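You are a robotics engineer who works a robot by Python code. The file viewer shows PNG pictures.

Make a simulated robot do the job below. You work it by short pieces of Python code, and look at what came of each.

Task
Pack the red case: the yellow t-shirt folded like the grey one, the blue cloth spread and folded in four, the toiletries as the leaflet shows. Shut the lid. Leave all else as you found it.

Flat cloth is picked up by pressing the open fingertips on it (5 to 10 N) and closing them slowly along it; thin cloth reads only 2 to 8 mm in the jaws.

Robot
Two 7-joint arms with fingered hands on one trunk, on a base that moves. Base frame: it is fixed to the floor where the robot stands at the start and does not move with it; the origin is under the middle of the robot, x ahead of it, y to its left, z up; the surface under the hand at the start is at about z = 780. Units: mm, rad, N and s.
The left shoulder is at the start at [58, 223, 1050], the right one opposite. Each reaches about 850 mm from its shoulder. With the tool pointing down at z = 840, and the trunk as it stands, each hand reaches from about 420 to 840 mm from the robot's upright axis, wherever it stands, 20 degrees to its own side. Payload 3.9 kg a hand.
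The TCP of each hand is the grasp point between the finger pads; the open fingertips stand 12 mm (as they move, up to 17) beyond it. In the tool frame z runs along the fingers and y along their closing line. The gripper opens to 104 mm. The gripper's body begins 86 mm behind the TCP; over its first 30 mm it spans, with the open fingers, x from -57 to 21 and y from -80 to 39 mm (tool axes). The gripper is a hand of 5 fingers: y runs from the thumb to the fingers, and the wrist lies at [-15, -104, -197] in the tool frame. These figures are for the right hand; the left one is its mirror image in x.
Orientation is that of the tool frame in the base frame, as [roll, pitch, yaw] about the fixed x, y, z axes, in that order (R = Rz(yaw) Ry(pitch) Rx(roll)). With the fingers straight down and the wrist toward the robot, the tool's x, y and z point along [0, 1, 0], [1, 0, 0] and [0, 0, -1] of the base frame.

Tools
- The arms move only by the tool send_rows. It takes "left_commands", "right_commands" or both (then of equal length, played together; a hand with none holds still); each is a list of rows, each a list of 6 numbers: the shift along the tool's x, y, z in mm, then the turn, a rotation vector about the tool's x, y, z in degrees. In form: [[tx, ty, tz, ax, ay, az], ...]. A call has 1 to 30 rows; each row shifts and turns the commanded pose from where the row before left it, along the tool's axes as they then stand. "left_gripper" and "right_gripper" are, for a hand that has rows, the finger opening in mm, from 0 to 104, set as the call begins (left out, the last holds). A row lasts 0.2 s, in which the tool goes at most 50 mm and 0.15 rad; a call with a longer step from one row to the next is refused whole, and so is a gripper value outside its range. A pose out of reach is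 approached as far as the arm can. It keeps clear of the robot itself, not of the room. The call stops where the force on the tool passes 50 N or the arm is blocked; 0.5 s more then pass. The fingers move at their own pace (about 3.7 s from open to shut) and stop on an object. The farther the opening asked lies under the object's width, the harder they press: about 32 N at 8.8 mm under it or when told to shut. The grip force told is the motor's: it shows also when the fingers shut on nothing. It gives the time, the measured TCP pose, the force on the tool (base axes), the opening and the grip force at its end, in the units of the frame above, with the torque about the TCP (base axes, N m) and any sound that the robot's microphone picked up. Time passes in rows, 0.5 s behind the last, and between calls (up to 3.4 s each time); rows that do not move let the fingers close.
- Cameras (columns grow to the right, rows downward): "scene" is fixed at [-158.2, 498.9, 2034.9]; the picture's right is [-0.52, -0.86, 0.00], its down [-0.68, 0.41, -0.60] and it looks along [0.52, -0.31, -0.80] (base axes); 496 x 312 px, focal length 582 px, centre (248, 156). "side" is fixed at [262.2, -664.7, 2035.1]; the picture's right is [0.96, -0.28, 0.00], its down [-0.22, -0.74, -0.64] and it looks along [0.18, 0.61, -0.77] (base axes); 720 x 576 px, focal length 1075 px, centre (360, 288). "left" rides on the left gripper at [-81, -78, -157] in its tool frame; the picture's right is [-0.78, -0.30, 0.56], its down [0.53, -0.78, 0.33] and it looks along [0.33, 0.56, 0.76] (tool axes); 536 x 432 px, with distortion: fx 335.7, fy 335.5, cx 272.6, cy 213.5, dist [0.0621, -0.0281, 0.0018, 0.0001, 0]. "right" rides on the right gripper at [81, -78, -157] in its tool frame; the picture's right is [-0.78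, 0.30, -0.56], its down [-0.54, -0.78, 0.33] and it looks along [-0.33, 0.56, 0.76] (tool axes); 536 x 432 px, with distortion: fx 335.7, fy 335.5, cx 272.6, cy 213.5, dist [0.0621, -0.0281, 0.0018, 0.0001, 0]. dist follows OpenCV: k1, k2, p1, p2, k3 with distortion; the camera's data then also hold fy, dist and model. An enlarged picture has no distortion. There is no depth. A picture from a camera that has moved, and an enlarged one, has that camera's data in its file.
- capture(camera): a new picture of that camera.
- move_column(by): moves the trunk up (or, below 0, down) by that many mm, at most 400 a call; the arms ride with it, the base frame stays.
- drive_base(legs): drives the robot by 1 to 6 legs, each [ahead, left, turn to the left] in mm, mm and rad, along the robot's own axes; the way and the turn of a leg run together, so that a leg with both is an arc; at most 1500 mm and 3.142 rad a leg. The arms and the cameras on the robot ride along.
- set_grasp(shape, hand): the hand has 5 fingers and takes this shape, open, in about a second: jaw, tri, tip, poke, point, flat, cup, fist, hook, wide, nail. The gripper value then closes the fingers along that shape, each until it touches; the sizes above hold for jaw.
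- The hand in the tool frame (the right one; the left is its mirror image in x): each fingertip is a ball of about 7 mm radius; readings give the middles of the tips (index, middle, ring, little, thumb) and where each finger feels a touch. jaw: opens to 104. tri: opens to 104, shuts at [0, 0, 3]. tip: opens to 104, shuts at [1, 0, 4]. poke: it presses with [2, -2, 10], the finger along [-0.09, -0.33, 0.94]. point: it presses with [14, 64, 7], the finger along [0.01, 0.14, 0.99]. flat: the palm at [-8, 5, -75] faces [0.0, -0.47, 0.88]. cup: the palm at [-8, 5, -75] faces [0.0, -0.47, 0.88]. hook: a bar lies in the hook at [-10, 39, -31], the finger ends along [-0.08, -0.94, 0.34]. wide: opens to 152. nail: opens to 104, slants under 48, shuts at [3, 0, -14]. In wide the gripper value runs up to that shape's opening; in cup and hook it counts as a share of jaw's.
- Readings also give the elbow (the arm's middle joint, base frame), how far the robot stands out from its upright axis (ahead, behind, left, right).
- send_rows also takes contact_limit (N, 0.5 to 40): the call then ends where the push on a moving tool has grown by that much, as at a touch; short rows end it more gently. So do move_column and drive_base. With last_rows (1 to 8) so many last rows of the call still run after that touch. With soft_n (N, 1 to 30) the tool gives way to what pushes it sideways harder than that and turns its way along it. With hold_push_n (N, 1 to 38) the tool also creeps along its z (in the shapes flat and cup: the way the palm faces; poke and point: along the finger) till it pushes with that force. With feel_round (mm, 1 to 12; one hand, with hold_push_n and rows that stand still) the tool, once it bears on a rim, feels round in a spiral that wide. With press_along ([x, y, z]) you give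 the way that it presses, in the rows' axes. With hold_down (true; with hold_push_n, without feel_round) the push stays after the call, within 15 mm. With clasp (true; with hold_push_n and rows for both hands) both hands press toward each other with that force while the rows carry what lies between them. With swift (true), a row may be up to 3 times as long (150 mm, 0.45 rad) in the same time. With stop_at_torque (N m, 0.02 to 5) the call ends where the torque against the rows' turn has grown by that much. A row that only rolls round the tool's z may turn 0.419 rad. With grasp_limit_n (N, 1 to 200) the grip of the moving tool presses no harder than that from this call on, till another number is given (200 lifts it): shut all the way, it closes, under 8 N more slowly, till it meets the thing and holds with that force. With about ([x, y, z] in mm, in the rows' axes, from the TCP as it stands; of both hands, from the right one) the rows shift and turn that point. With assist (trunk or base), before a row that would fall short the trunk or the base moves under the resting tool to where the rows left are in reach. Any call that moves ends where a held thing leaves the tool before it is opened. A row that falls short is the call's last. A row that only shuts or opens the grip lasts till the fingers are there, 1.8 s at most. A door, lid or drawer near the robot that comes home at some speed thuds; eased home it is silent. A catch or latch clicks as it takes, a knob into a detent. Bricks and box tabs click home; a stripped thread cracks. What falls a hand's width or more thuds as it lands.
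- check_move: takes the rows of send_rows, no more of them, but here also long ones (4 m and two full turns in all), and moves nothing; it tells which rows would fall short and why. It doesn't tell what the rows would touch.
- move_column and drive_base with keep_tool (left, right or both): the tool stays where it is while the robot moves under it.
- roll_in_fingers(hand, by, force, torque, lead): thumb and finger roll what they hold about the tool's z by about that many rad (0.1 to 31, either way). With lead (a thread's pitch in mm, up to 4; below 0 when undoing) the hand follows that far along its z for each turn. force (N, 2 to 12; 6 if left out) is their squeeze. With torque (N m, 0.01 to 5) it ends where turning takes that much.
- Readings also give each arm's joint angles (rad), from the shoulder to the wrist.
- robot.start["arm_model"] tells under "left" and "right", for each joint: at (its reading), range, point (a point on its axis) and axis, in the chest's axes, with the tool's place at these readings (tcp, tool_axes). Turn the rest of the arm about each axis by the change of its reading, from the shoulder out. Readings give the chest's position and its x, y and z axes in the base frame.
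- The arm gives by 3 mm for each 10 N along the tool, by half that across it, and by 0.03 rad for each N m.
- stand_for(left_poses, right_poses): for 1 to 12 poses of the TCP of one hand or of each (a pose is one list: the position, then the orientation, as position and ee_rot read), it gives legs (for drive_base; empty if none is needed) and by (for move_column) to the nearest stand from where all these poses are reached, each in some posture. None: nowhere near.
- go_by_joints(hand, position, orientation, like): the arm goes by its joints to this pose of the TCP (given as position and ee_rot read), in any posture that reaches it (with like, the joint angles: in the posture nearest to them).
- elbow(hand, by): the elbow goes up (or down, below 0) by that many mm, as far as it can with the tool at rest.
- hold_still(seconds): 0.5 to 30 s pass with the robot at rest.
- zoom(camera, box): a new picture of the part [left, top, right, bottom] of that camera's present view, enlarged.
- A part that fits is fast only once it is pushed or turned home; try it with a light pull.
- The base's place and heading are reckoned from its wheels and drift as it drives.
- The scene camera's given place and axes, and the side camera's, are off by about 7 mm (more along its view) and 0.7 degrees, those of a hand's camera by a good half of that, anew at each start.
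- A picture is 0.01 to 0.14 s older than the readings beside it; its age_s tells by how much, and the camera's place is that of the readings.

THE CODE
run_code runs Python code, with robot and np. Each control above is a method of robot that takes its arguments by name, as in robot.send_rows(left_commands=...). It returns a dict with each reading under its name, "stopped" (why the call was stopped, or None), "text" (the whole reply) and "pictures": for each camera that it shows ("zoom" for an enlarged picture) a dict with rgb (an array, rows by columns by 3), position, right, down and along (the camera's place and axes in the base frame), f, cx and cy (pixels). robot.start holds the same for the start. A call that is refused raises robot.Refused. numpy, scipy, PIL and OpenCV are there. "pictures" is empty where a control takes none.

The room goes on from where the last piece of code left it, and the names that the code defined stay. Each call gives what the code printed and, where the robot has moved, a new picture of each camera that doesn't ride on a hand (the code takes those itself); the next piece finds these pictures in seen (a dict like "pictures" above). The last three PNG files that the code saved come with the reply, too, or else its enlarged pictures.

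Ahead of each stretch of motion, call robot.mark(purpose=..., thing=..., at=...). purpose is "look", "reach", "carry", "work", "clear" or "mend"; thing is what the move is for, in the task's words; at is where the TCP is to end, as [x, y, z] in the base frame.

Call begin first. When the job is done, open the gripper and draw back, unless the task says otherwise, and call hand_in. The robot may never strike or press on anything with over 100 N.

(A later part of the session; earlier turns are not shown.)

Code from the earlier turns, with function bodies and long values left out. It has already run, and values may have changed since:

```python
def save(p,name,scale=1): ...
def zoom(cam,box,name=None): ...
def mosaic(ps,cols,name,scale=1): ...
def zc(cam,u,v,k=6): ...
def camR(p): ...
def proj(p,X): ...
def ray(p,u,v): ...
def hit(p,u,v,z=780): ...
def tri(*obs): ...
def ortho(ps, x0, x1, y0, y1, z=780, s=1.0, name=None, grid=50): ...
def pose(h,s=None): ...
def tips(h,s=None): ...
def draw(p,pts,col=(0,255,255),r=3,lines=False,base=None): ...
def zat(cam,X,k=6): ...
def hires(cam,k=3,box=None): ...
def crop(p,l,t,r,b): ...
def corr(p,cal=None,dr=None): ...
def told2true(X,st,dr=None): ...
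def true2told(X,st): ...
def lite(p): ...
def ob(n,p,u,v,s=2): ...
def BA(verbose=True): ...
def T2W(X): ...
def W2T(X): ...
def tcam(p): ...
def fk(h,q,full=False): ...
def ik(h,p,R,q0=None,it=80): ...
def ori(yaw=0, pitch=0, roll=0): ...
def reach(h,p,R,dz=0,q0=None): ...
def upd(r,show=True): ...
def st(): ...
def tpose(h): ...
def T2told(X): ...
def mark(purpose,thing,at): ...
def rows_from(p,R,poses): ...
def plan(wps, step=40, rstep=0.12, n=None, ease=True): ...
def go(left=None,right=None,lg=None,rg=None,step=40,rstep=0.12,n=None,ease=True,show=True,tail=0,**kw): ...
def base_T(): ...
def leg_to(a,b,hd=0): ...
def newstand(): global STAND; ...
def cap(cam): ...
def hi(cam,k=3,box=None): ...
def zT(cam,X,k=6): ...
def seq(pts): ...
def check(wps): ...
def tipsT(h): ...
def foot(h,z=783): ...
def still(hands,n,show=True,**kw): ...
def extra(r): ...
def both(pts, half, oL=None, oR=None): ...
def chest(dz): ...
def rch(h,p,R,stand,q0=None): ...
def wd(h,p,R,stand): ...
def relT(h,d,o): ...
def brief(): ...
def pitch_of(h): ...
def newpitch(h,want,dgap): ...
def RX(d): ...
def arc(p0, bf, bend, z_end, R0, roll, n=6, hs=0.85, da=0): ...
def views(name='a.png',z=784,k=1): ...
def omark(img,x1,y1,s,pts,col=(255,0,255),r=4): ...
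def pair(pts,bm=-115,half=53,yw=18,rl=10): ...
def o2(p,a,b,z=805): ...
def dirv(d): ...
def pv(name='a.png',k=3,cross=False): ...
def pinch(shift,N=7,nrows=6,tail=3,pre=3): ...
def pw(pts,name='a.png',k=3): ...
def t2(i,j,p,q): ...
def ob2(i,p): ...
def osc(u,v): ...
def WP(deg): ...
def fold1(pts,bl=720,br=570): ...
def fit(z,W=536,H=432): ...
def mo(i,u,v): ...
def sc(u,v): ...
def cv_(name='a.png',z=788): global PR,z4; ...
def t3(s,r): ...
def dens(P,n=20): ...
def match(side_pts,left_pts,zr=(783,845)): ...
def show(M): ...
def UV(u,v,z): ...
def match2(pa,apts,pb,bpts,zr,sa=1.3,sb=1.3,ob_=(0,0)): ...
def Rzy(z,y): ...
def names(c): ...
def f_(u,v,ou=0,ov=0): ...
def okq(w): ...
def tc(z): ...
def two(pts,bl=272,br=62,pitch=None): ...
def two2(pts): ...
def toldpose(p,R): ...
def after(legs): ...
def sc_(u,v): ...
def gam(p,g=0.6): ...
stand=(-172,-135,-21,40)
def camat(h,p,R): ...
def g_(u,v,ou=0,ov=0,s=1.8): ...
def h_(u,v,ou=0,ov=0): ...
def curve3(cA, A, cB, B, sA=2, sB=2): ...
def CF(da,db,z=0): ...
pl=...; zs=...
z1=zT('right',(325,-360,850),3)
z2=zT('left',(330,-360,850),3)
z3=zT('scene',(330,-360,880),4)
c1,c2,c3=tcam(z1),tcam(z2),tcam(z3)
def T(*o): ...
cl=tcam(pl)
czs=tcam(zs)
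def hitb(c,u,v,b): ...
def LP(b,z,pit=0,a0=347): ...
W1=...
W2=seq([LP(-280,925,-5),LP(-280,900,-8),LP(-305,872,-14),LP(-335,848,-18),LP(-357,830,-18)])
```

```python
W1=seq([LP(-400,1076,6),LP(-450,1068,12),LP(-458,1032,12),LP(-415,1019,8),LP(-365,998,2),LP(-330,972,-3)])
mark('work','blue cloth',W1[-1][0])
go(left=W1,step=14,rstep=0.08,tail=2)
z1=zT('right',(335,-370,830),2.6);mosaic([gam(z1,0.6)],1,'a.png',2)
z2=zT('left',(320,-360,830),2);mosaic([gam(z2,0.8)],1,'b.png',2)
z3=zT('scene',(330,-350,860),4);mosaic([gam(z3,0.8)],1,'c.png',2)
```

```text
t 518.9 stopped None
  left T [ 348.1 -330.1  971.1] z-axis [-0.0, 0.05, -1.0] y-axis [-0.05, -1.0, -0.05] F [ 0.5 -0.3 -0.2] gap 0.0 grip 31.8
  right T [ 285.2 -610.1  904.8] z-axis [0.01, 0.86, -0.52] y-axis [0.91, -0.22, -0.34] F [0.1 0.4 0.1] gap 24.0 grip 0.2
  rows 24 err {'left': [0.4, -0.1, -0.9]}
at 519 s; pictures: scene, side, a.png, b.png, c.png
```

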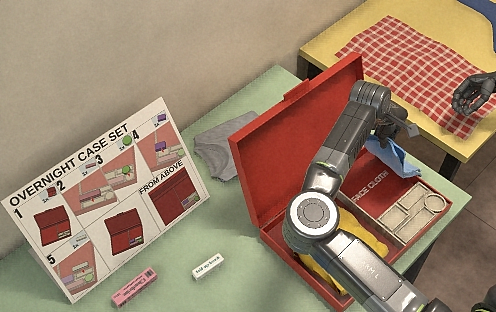

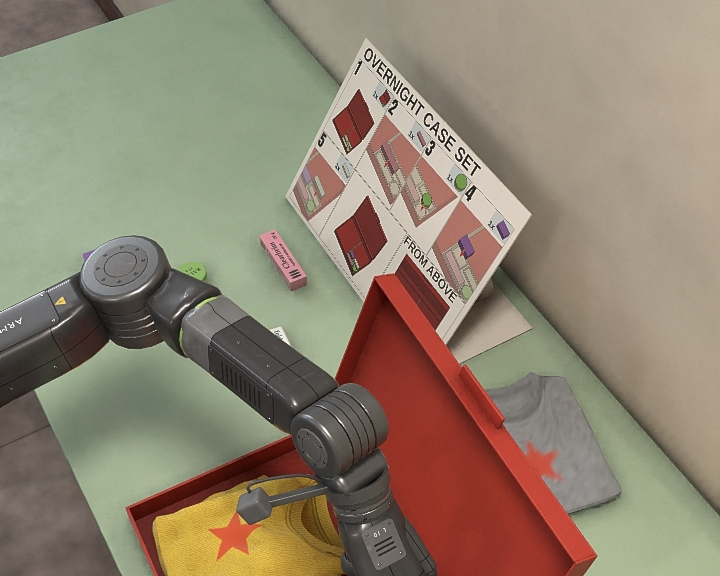

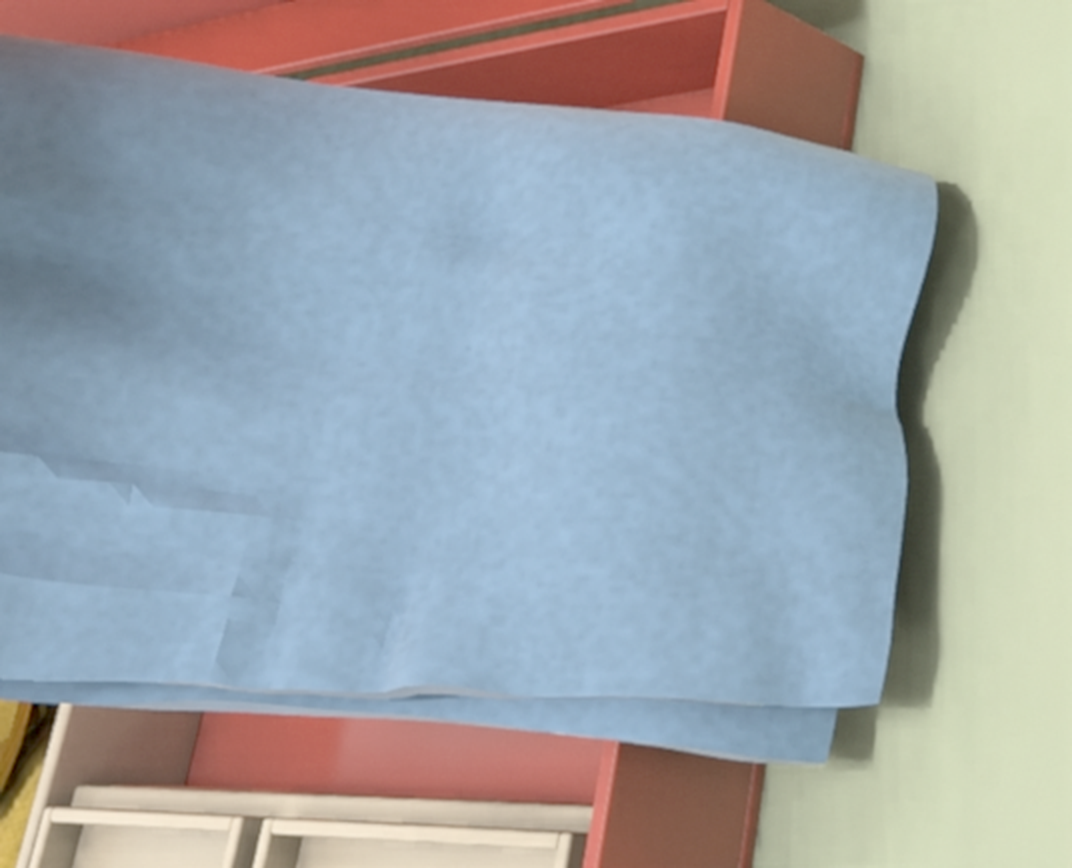

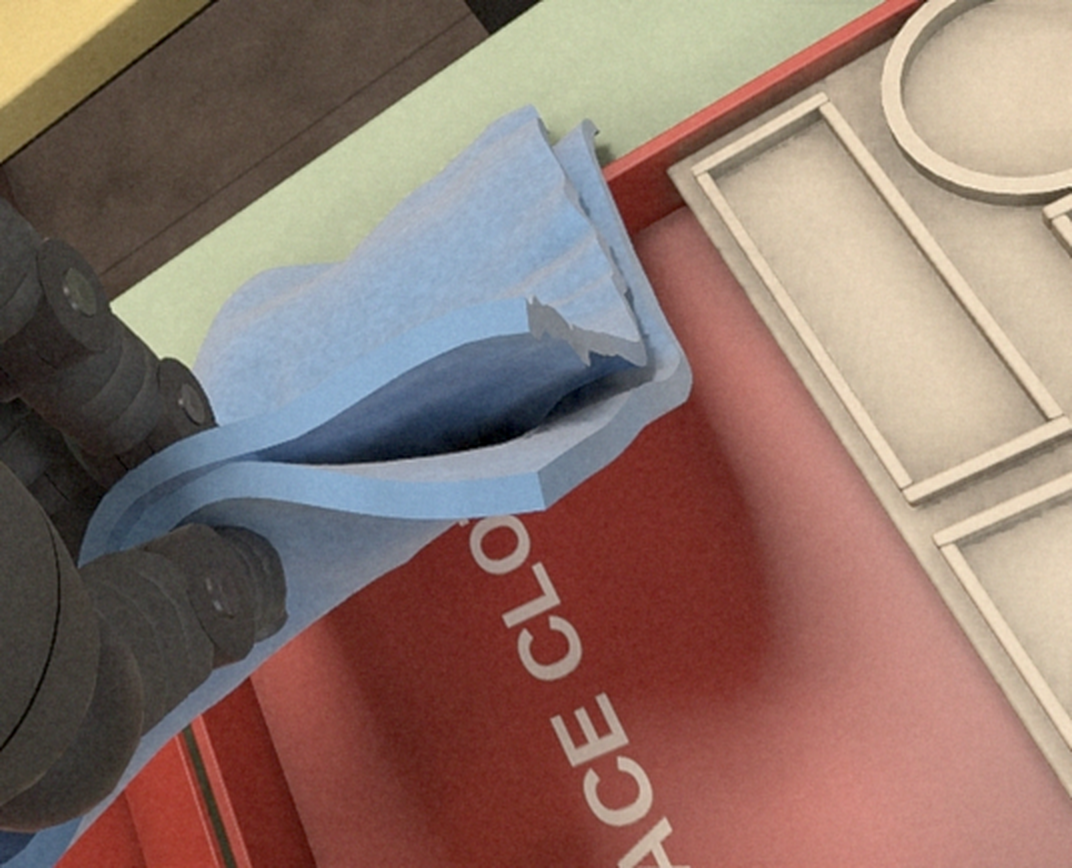

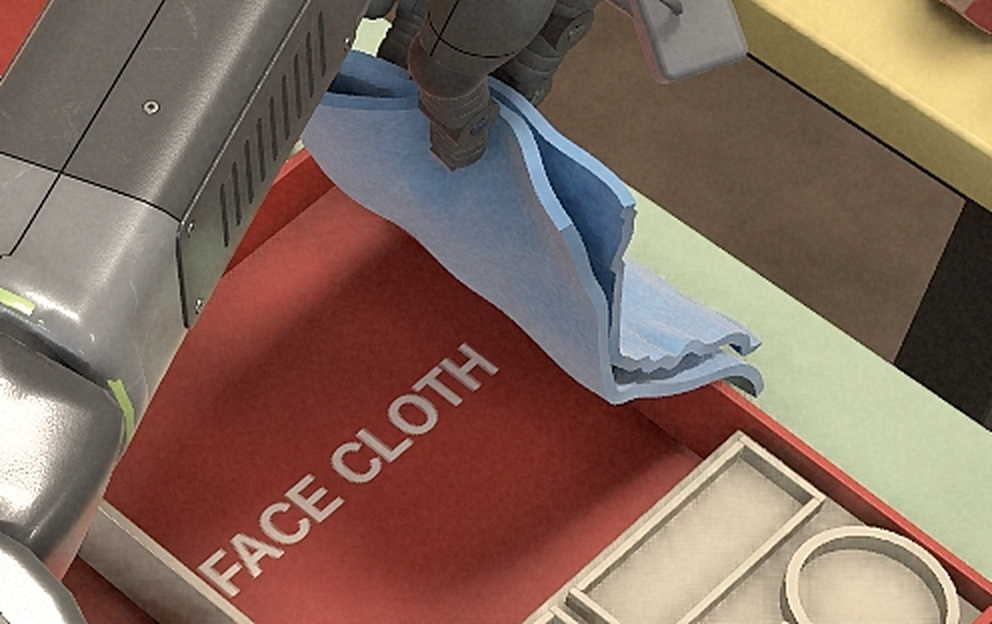

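```python
W1=seq([LP(-305,955,-3,348),LP(-282,936,-3,348)])
mark('work','blue cloth',W1[-1][0])
go(left=W1,step=9,rstep=0.08,tail=3)
def look3(k1=2.6,k2=2,k3=4,X=(335,-340,815)):
    global z1,z2,z3,c1,c2,c3
    z1=zT('right',X,k1);mosaic([gam(z1,0.6)],1,'a.png',2)
    z2=zT('left',X,k2);mosaic([gam(z2,0.8)],1,'b.png',2)
    z3=zT('scene',X,k3);mosaic([gam(z3,0.8)],1,'c.png',2)
    c1,c2,c3=tcam(z1),tcam(z2),tcam(z3)
look3()
```

```text
t 521.5 stopped None
  left T [ 350.6 -282.2  935.8] z-axis [0.0, 0.05, -1.0] y-axis [-0.04, -1.0, -0.05] F [ 0.3 -0.6 -0.2] gap 0.0 grip 32.0
  right T [ 285.1 -610.   904.9] z-axis [0.01, 0.86, -0.52] y-axis [0.91, -0.22, -0.34] F [0.  0.5 0. ] gap 24.0 grip 0.0
  rows 12 err {'left': [-0.2, -0.2, -0.2]}
at 522 s; pictures: scene, side, a.png, b.png, c.png
```

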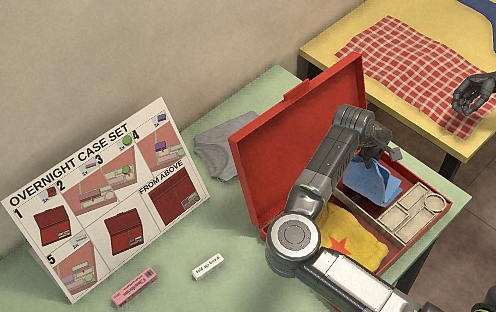

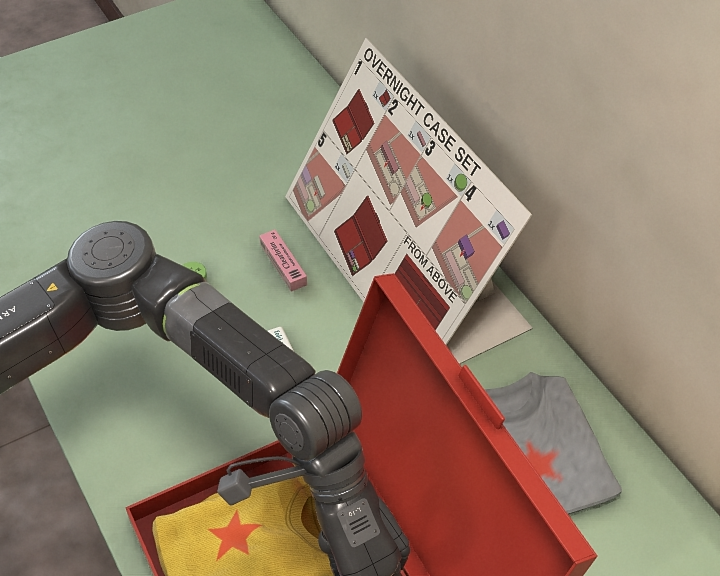

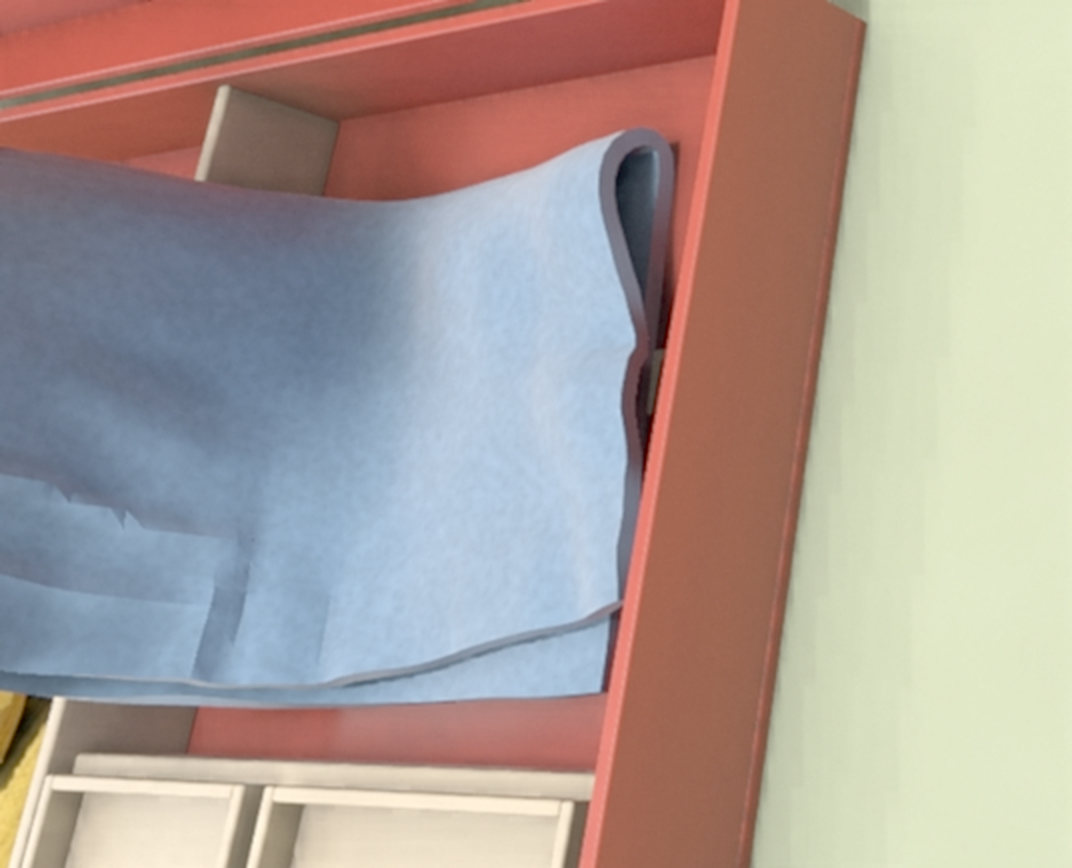

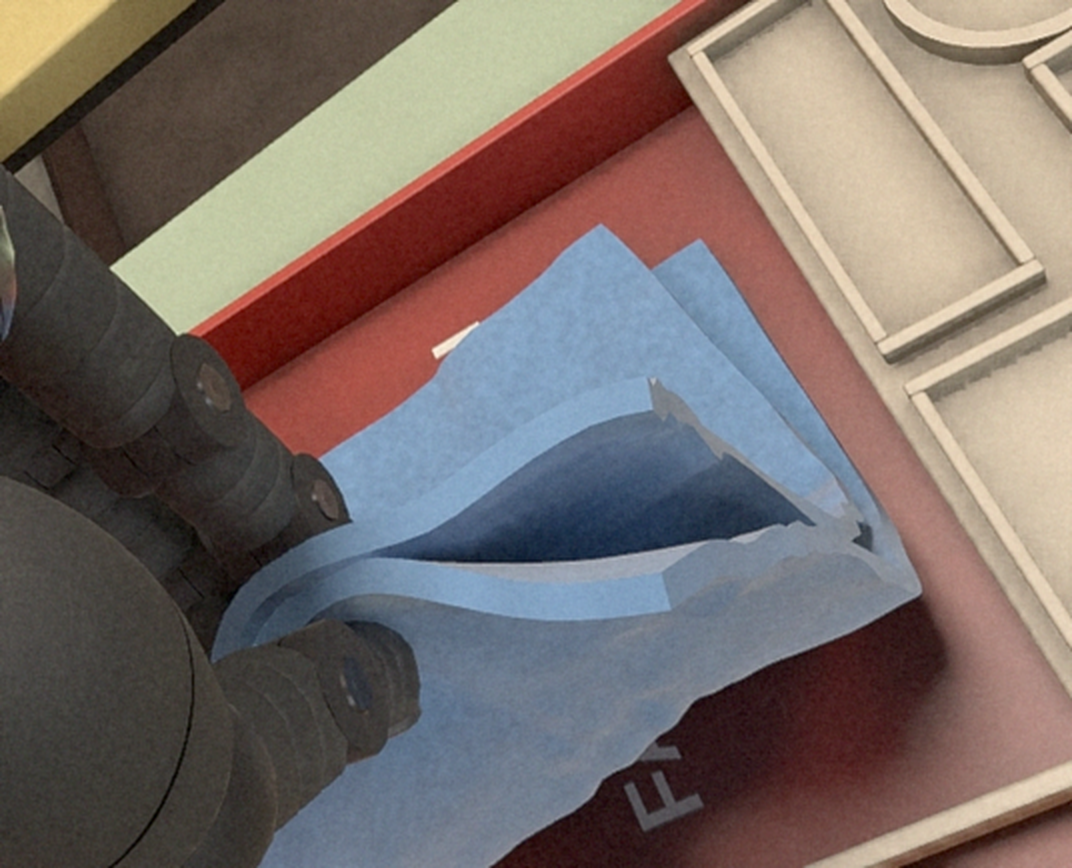

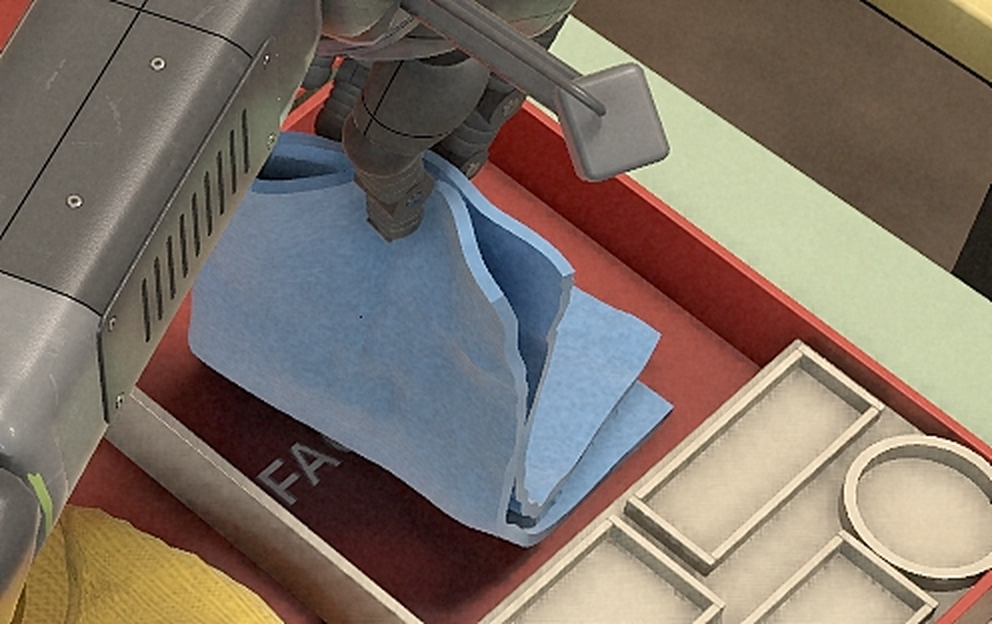

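```python
print('low',T((c1,602,692),(c2,701,240)),T((c1,602,692),(c3,674,408)),hit(c2,701/2,240/2,787).round(0))
print('up',T((c1,622,603),(c2,601,225)),T((c1,622,603),(c3,661,335)),hit(c2,601/2,225/2,792).round(0))
print('fold end',hit(c1,672/2,150/2,789).round(0),hit(c1,640/2,130/2,796).round(0),hit(c1,605/2,170/2,803).round(0),'mid',hit(c1,632/2,360/2,793).round(0))
print('top corners',T((c2,652,380),(c3,574,272)),T((c2,668,605),(c3,497,302)))
print('wall floor',hit(c2,692/2,103/2,783).round(0),hit(c2,245/2,388/2,783).round(0))
```

```text
low (array([ 281., -372.,  788.]), array([1.4, 1.4])) (array([ 280., -371.,  786.]), array([0.2, 0.2])) [ 283. -373.  787.]
up (array([ 298., -386.,  798.]), array([1.7, 1.7])) (array([ 297., -384.,  796.]), array([0.5, 0.5])) [ 300. -390.  792.]
fold end [ 401. -377.  789.] [ 404. -374.  796.] [ 393. -372.  803.] mid [ 350. -376.  793.]
top corners (array([ 294., -285.,  931.]), array([2.2, 2.2])) (array([ 304., -257.,  936.]), array([4.1, 4.1]))
wall floor [ 265. -409.  783.] [ 411. -421.  783.]
at 522 s; pictures: none, as the robot has not moved
```

```python
W2=seq([LP(-282,915,-6,348),LP(-294,888,-12,347),LP(-316,861,-18,347),LP(-338,840,-22,347),LP(-351,829,-23,347)])
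print([wd('left',p,R,stand) for p,R in W2],okq({'left':W2}))
mark('work','blue cloth',W2[-1][0])
go(left=W2,step=10,rstep=0.06,tail=3)
look3(3,2,4,(335,-335,810))
```

```text
[494, 509, 535, 558, 570] True
t 525.7 stopped None
  left T [ 347.4 -351.2  829.3] z-axis [0.02, 0.39, -0.92] y-axis [-0.04, -0.92, -0.39] F [ 0.2  0.3 -0.2] gap 0.0 grip 31.9
  right T [ 285.1 -610.   905.1] z-axis [0.01, 0.86, -0.52] y-axis [0.91, -0.22, -0.34] F [-0.1  0.5  0. ] gap 24.0 grip 0.1
  rows 19 err {'left': [0.7, -0.2, 0.3]}
at 526 s; pictures: scene, side, a.png, b.png, c.png
```

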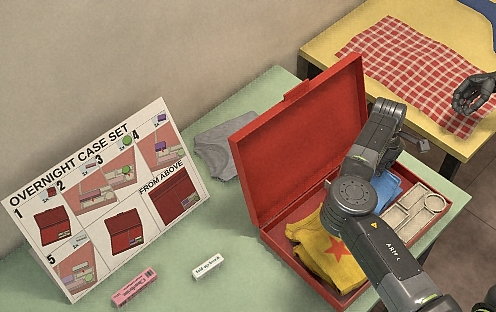

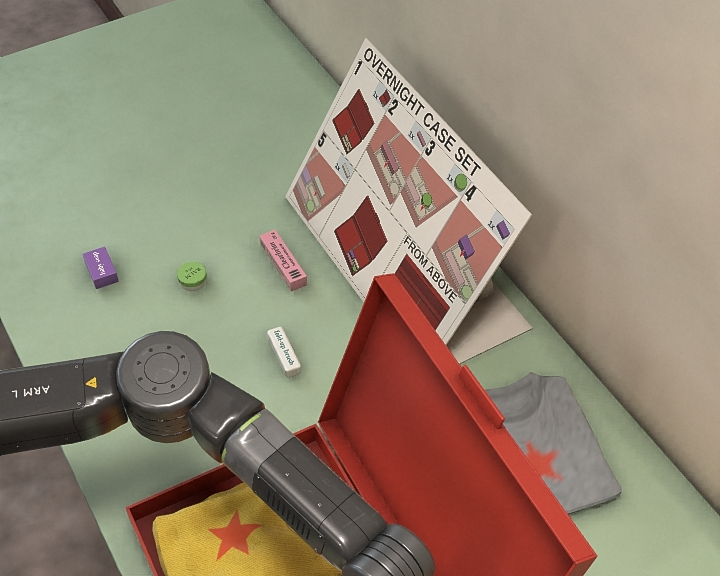

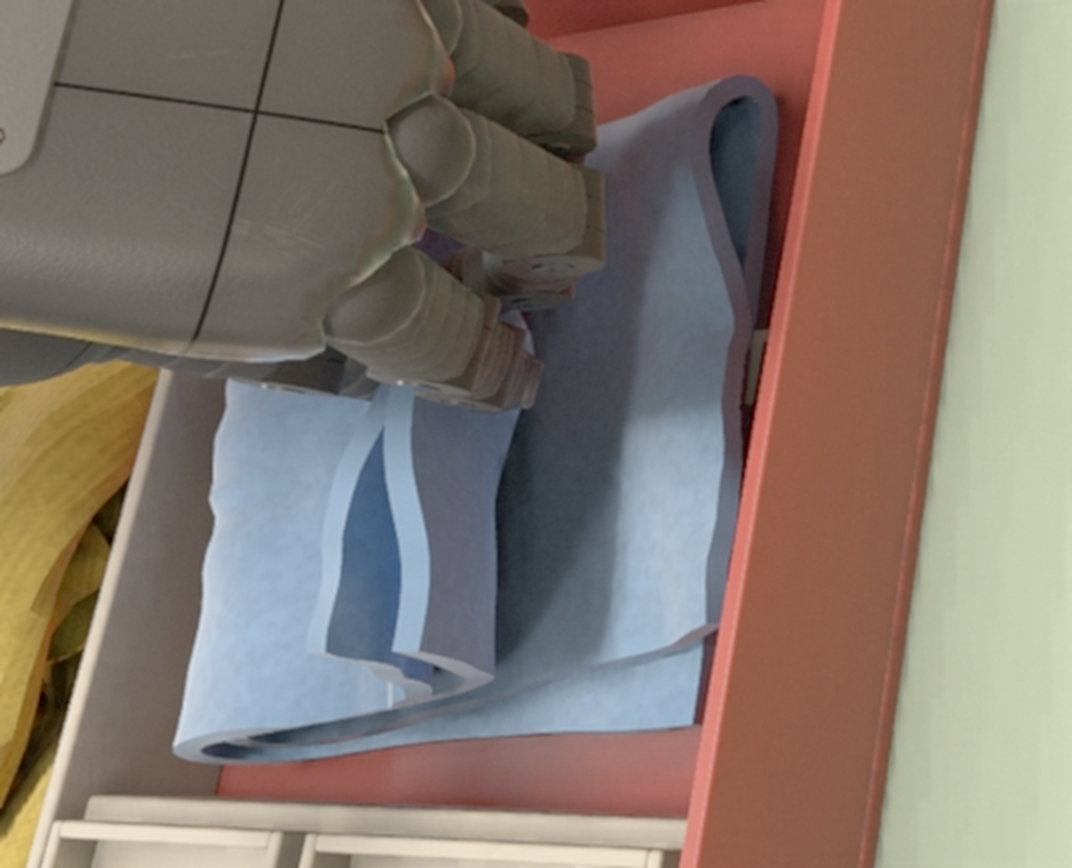

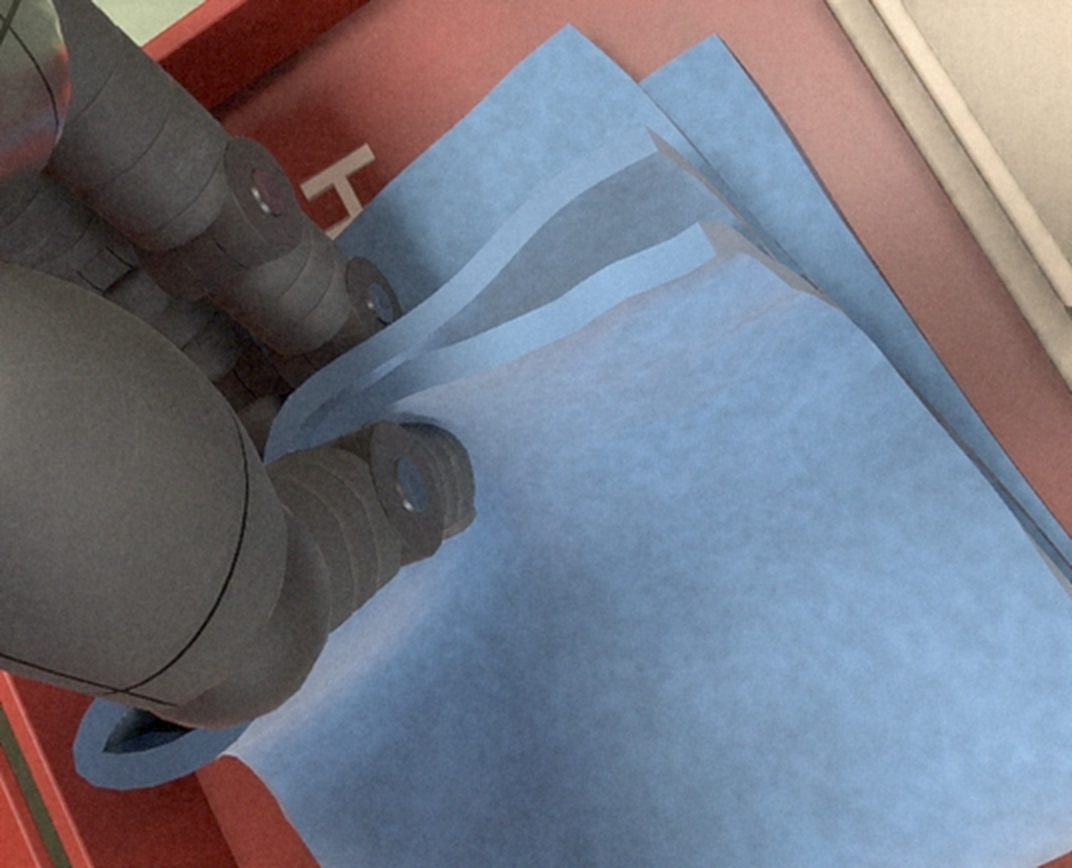

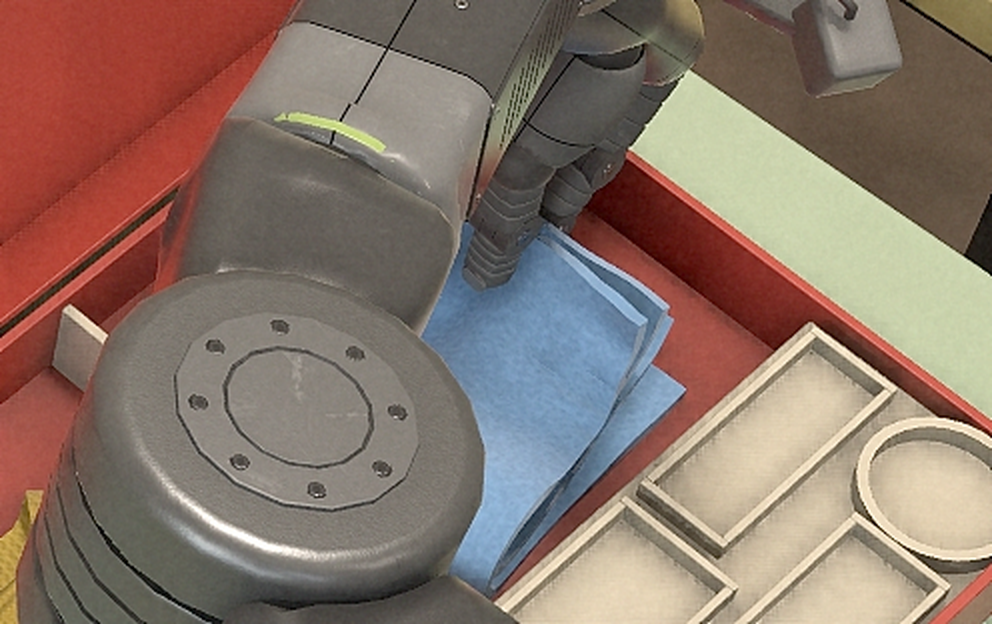

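```python
print('apex front',T((c1,176,748),(c3,492,592)))
print('top corners',T((c1,398,650),(c2,648,128)),T((c1,312,650),(c2,700,225)))
print('low',T((c1,697,724),(c2,717,35)),'up',T((c1,716,628),(c2,570,25)))
for X,r in curve3(c1,[(440,658),(480,672),(490,682),(450,697),(400,712),(330,725)],c3,[(668,308),(660,340),(640,370),(610,415),(575,465),(540,505),(500,570)]): print(X.round(0),r)
print('apex line',[hit(c1,u/2,v/2,803).round(0) for u,v in[(176,748),(205,560),(226,385)]])
print(tipsT('left').round(0))
```

```text
apex front (array([ 278., -253.,  805.]), array([5.9, 5.9]))
top corners (array([ 292., -359.,  839.]), array([1.1, 1.1])) (array([ 293., -346.,  845.]), array([1.1, 1.1]))
low (array([ 281., -372.,  787.]), array([1.3, 1.3])) up (array([ 297., -385.,  797.]), array([1.9, 1.9]))
[ 290. -359.  831.] [0. 0.]
[ 289. -357.  821.] [0. 0.]
[ 288. -348.  813.] [0. 0.]
[ 286. -338.  812.] [0. 0.]
[ 284. -329.  815.] [0. 0.]
[ 282. -324.  825.] [0. 0.]
apex line [array([ 285., -247.,  803.]), array([ 322., -244.,  803.]), array([ 359., -239.,  803.])]
[[ 341. -352.  825.]
 [ 358. -347.  828.]
 [ 376. -352.  829.]
 [ 389. -360.  840.]
 [ 344. -340.  832.]]
at 526 s; pictures: none, as the robot has not moved
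```

```python
mark('clear','blue cloth',(340,-362,900))
go(left=seq([LP(-353,831,-20,347),LP(-360,838,-12,347)]),lg=44,n=9,show=False)
go(left=seq([LP(-366,855,-8,347),LP(-362,900,0,340)]),step=15,tail=2)
look3(3,2,4,(335,-325,805))
```

```text
t 529.9 stopped None
  left T [ 338.8 -361.6  900.4] z-axis [0.0, 0.0, -1.0] y-axis [-0.04, -1.0, -0.0] F [ 0.5 -0.4  0. ] gap 44.3 grip 0.1
  right T [ 285.1 -610.1  904.8] z-axis [0.01, 0.86, -0.52] y-axis [0.91, -0.22, -0.34] F [-0.2  0.3  0.2] gap 24.0 grip 0.1
  rows 9 err {'left': [-0.4, 0.4, 0.4]}
at 530 s; pictures: scene, side, a.png, b.png, c.png
```

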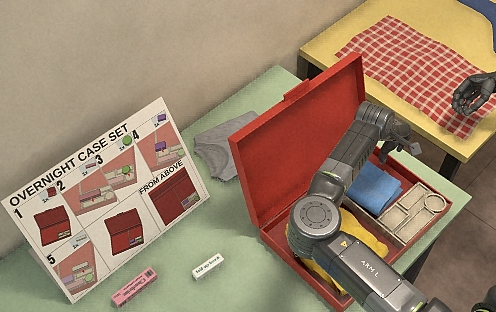

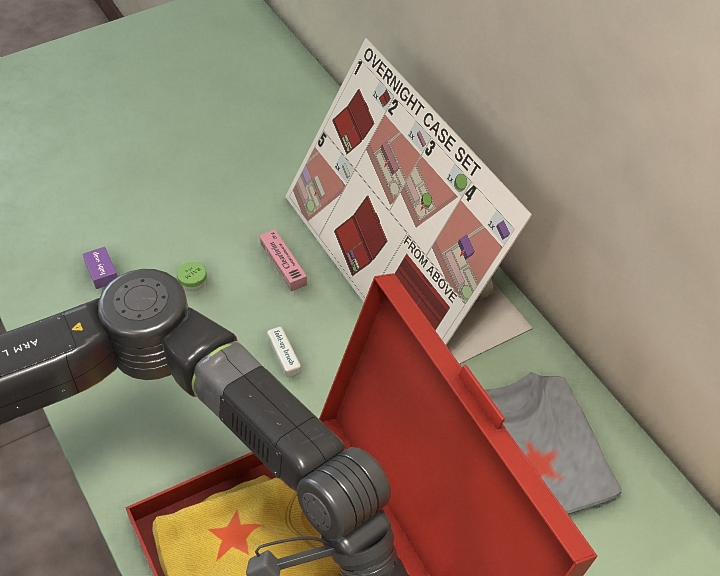

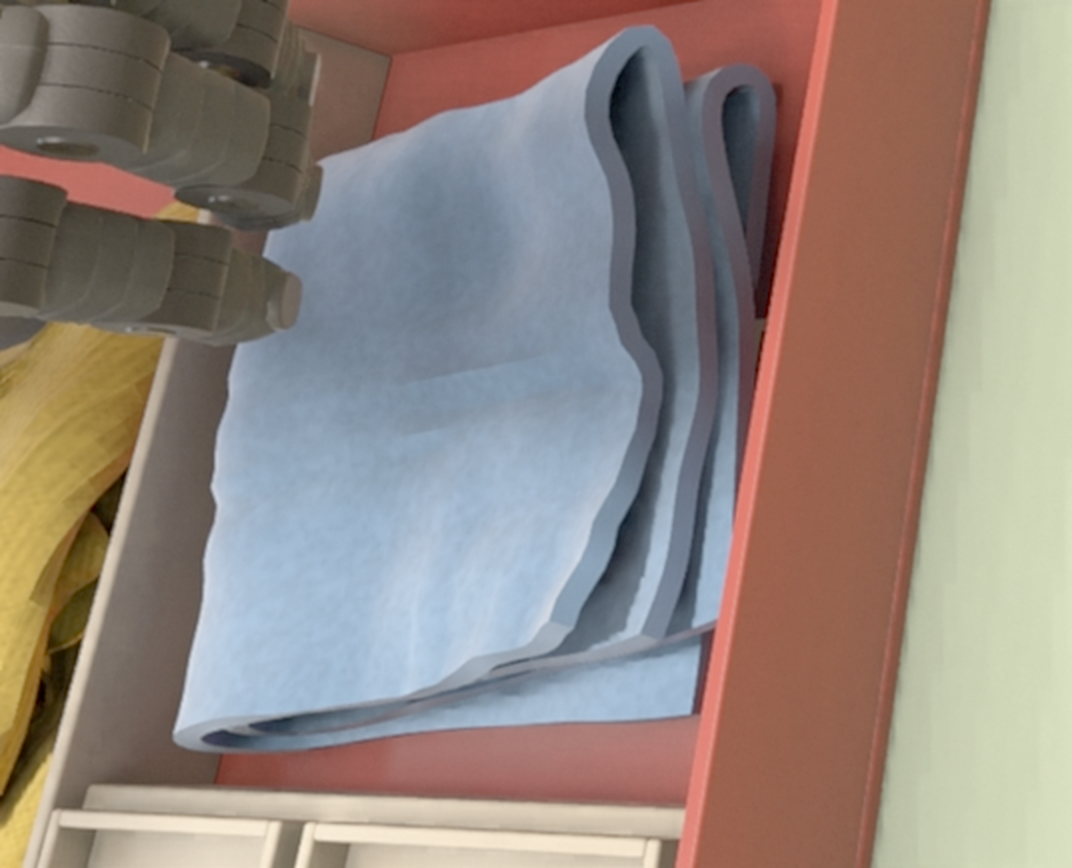

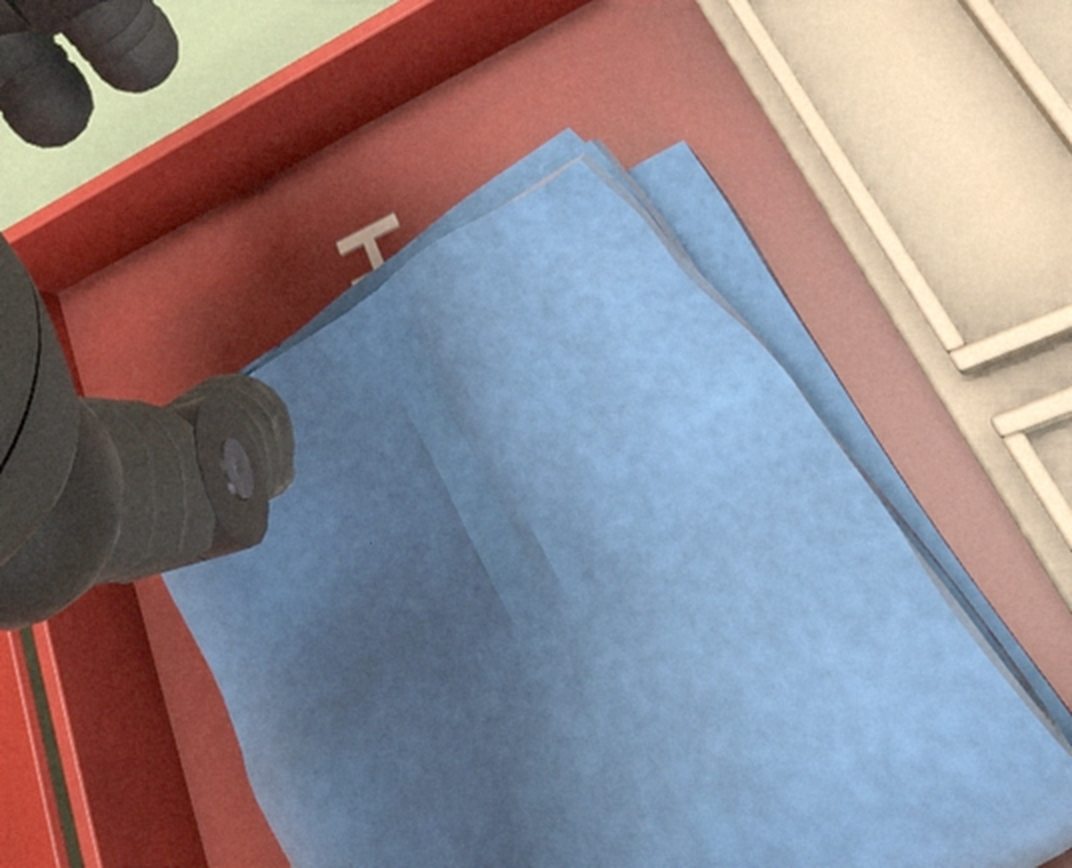

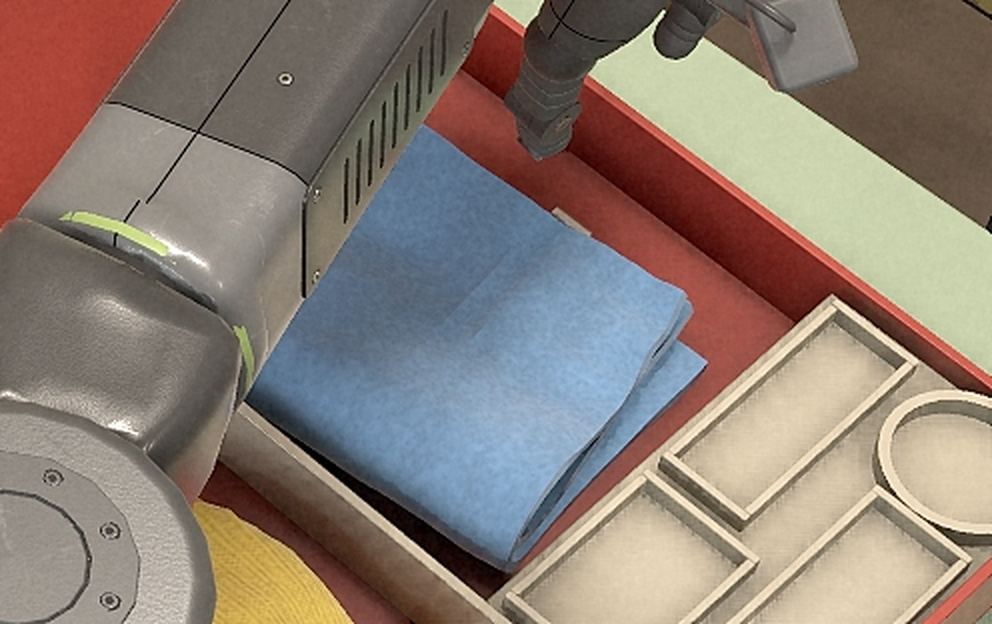

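```python
print('corners',T((c1,697,712),(c2,685,142)),T((c1,715,622),(c2,570,128)),T((c1,652,636),(c2,592,141)),T((c1,558,624),(c2,583,157)))
zr=zT('right',(215,-320,810),2.6);mosaic([gam(zr,0.8)],1,'a.png',2)
pl=hi('left',2);save(pl,'b.png',1)
zs=zT('scene',(220,-315,810),6);mosaic([gam(zs,0.9)],1,'c.png',2)
```

```text
corners (array([ 281., -372.,  787.]), array([1., 1.])) (array([ 296., -383.,  795.]), array([1.8, 1.8])) (array([ 294., -376.,  802.]), array([1.4, 1.4])) (array([ 295., -369.,  816.]), array([1.2, 1.2]))
at 530 s; pictures: a.png, b.png, c.png
```

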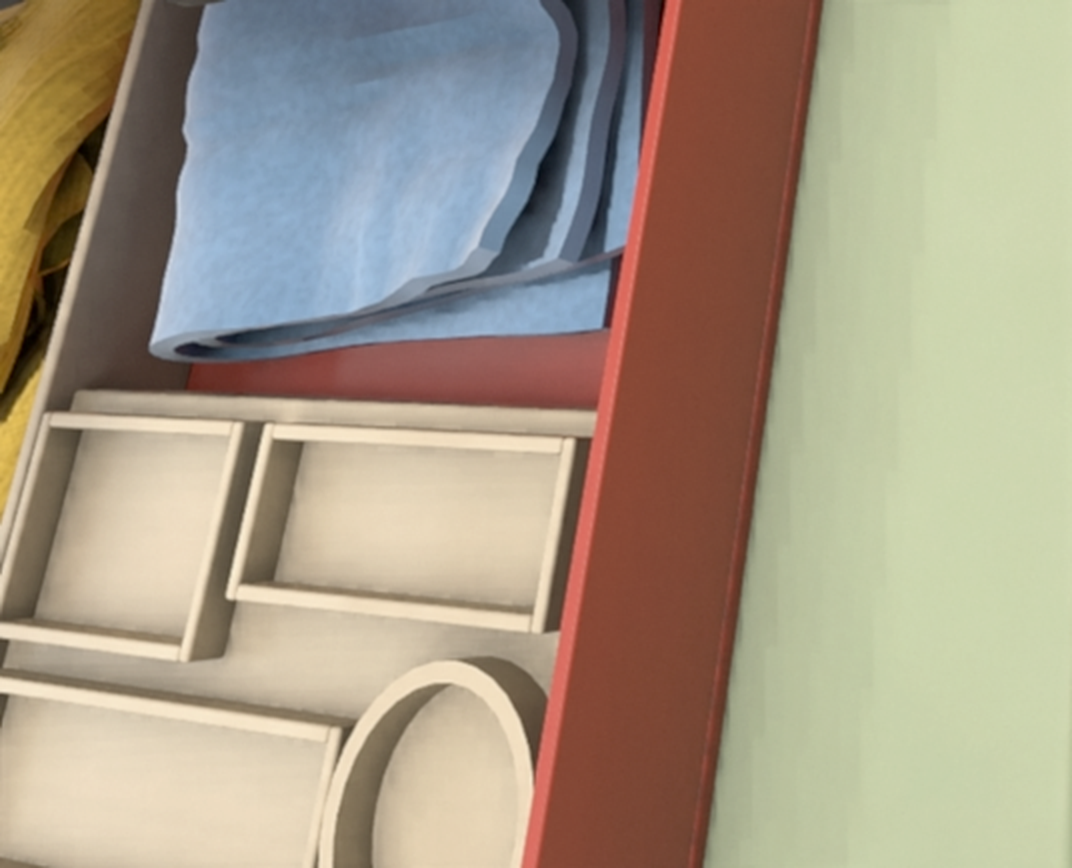

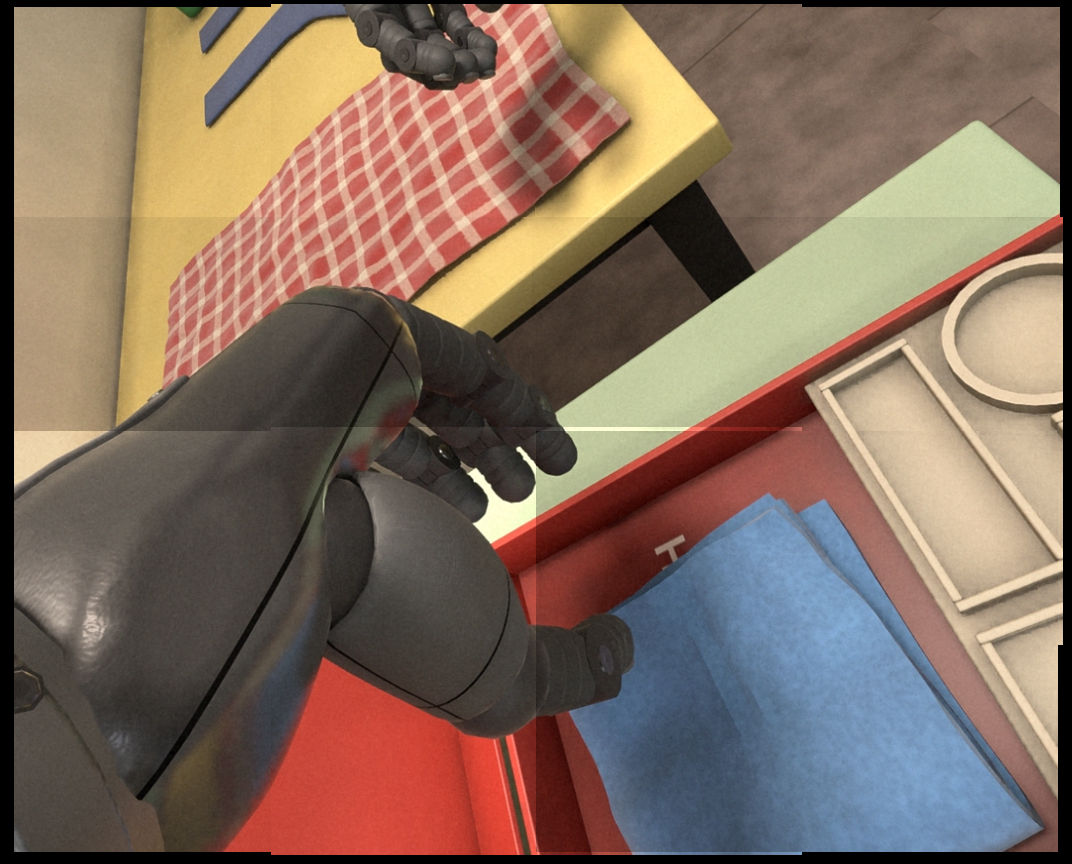

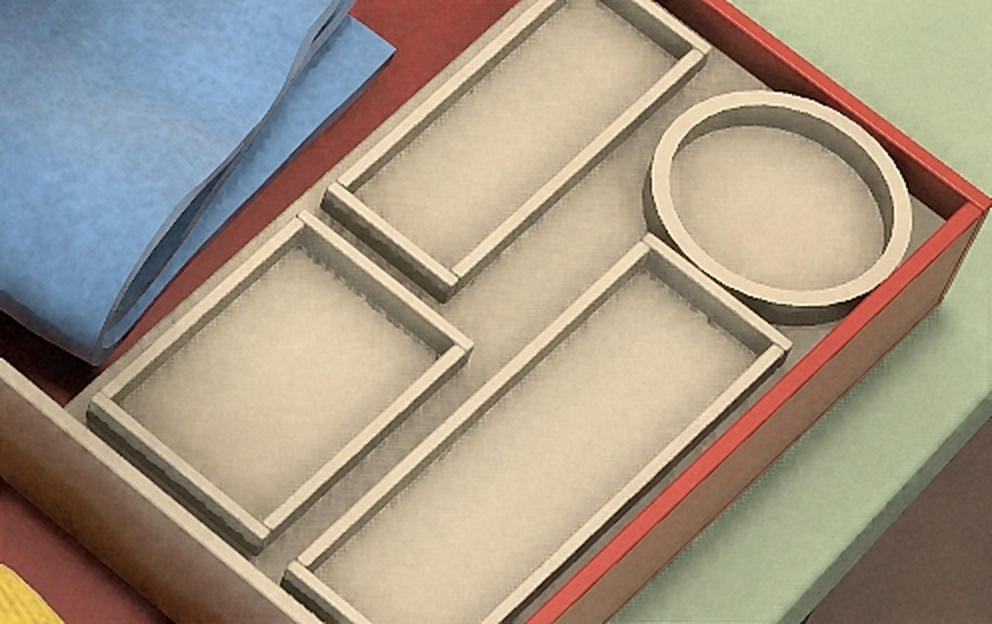

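```python
c1=tcam(zr);c3=tcam(zs);cl=tcam(pl)
pts={'brRL':((272,438),(345,190)),'brFL':((240,586),(457,277)),'brFR':((532,616),(695,50)),'soRL':((52,426),(108,401)),'soRR':((231,434),(304,224)),'soFR':((181,645),(457,344)),'piRR':((327,740),(647,247))}
for k,(A,B) in pts.items(): print(k,T((c1,*A),(c3,*B)))
for k,A,B in[('brRL',(272,438),(963,598)),('brRR',(560,452),(829,389)),('brFR',(532,616),(900,350)),('soRR',(231,434),(988,642))]:
    X,r=tri((c1,A[0]/2,A[1]/2),(cl,*B));print(k,'L-R',X.round(1),r)
zs2=zT('scene',(215,-315,810),4.5)
o1=ortho(tcam(hi('right',3)),150,280,-420,-220,z=812,s=4,grid=10)
o2=ortho(tcam(zs2),150,280,-420,-220,z=812,s=4,grid=10)
o3=ortho(tcam(hi('left',3)),150,280,-420,-220,z=812,s=4,grid=10)
mosaic([o1],1,'a.png',1.3);mosaic([o2],1,'b.png',1.3);mosaic([o3],1,'c.png',1.3)
```

```text
brRL (array([ 260., -313.,  816.]), array([1.6, 1.6]))
brFL (array([ 232., -312.,  816.]), array([2.5, 2.5]))
brFR (array([ 227., -394.,  817.]), array([0., 0.]))
soRL (array([ 265., -238.,  815.]), array([3.1, 3.1]))
soRR (array([ 262., -300.,  816.]), array([1.8, 1.8]))
soFR (array([ 222., -298.,  817.]), array([2.2, 2.2]))
piRR (array([ 207., -346.,  817.]), array([0.9, 0.9]))
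brRL L-R [ 262.8 -314.7  816.8] [1. 1.]
brRR L-R [ 256.  -396.4  816.6] [1.1 1.1]
brFR L-R [ 229.  -394.2  816.4] [1.5 1.5]
soRR L-R [ 264.4 -301.4  816.7] [1.1 1.1]
at 530 s; pictures: a.png, b.png, c.png
```

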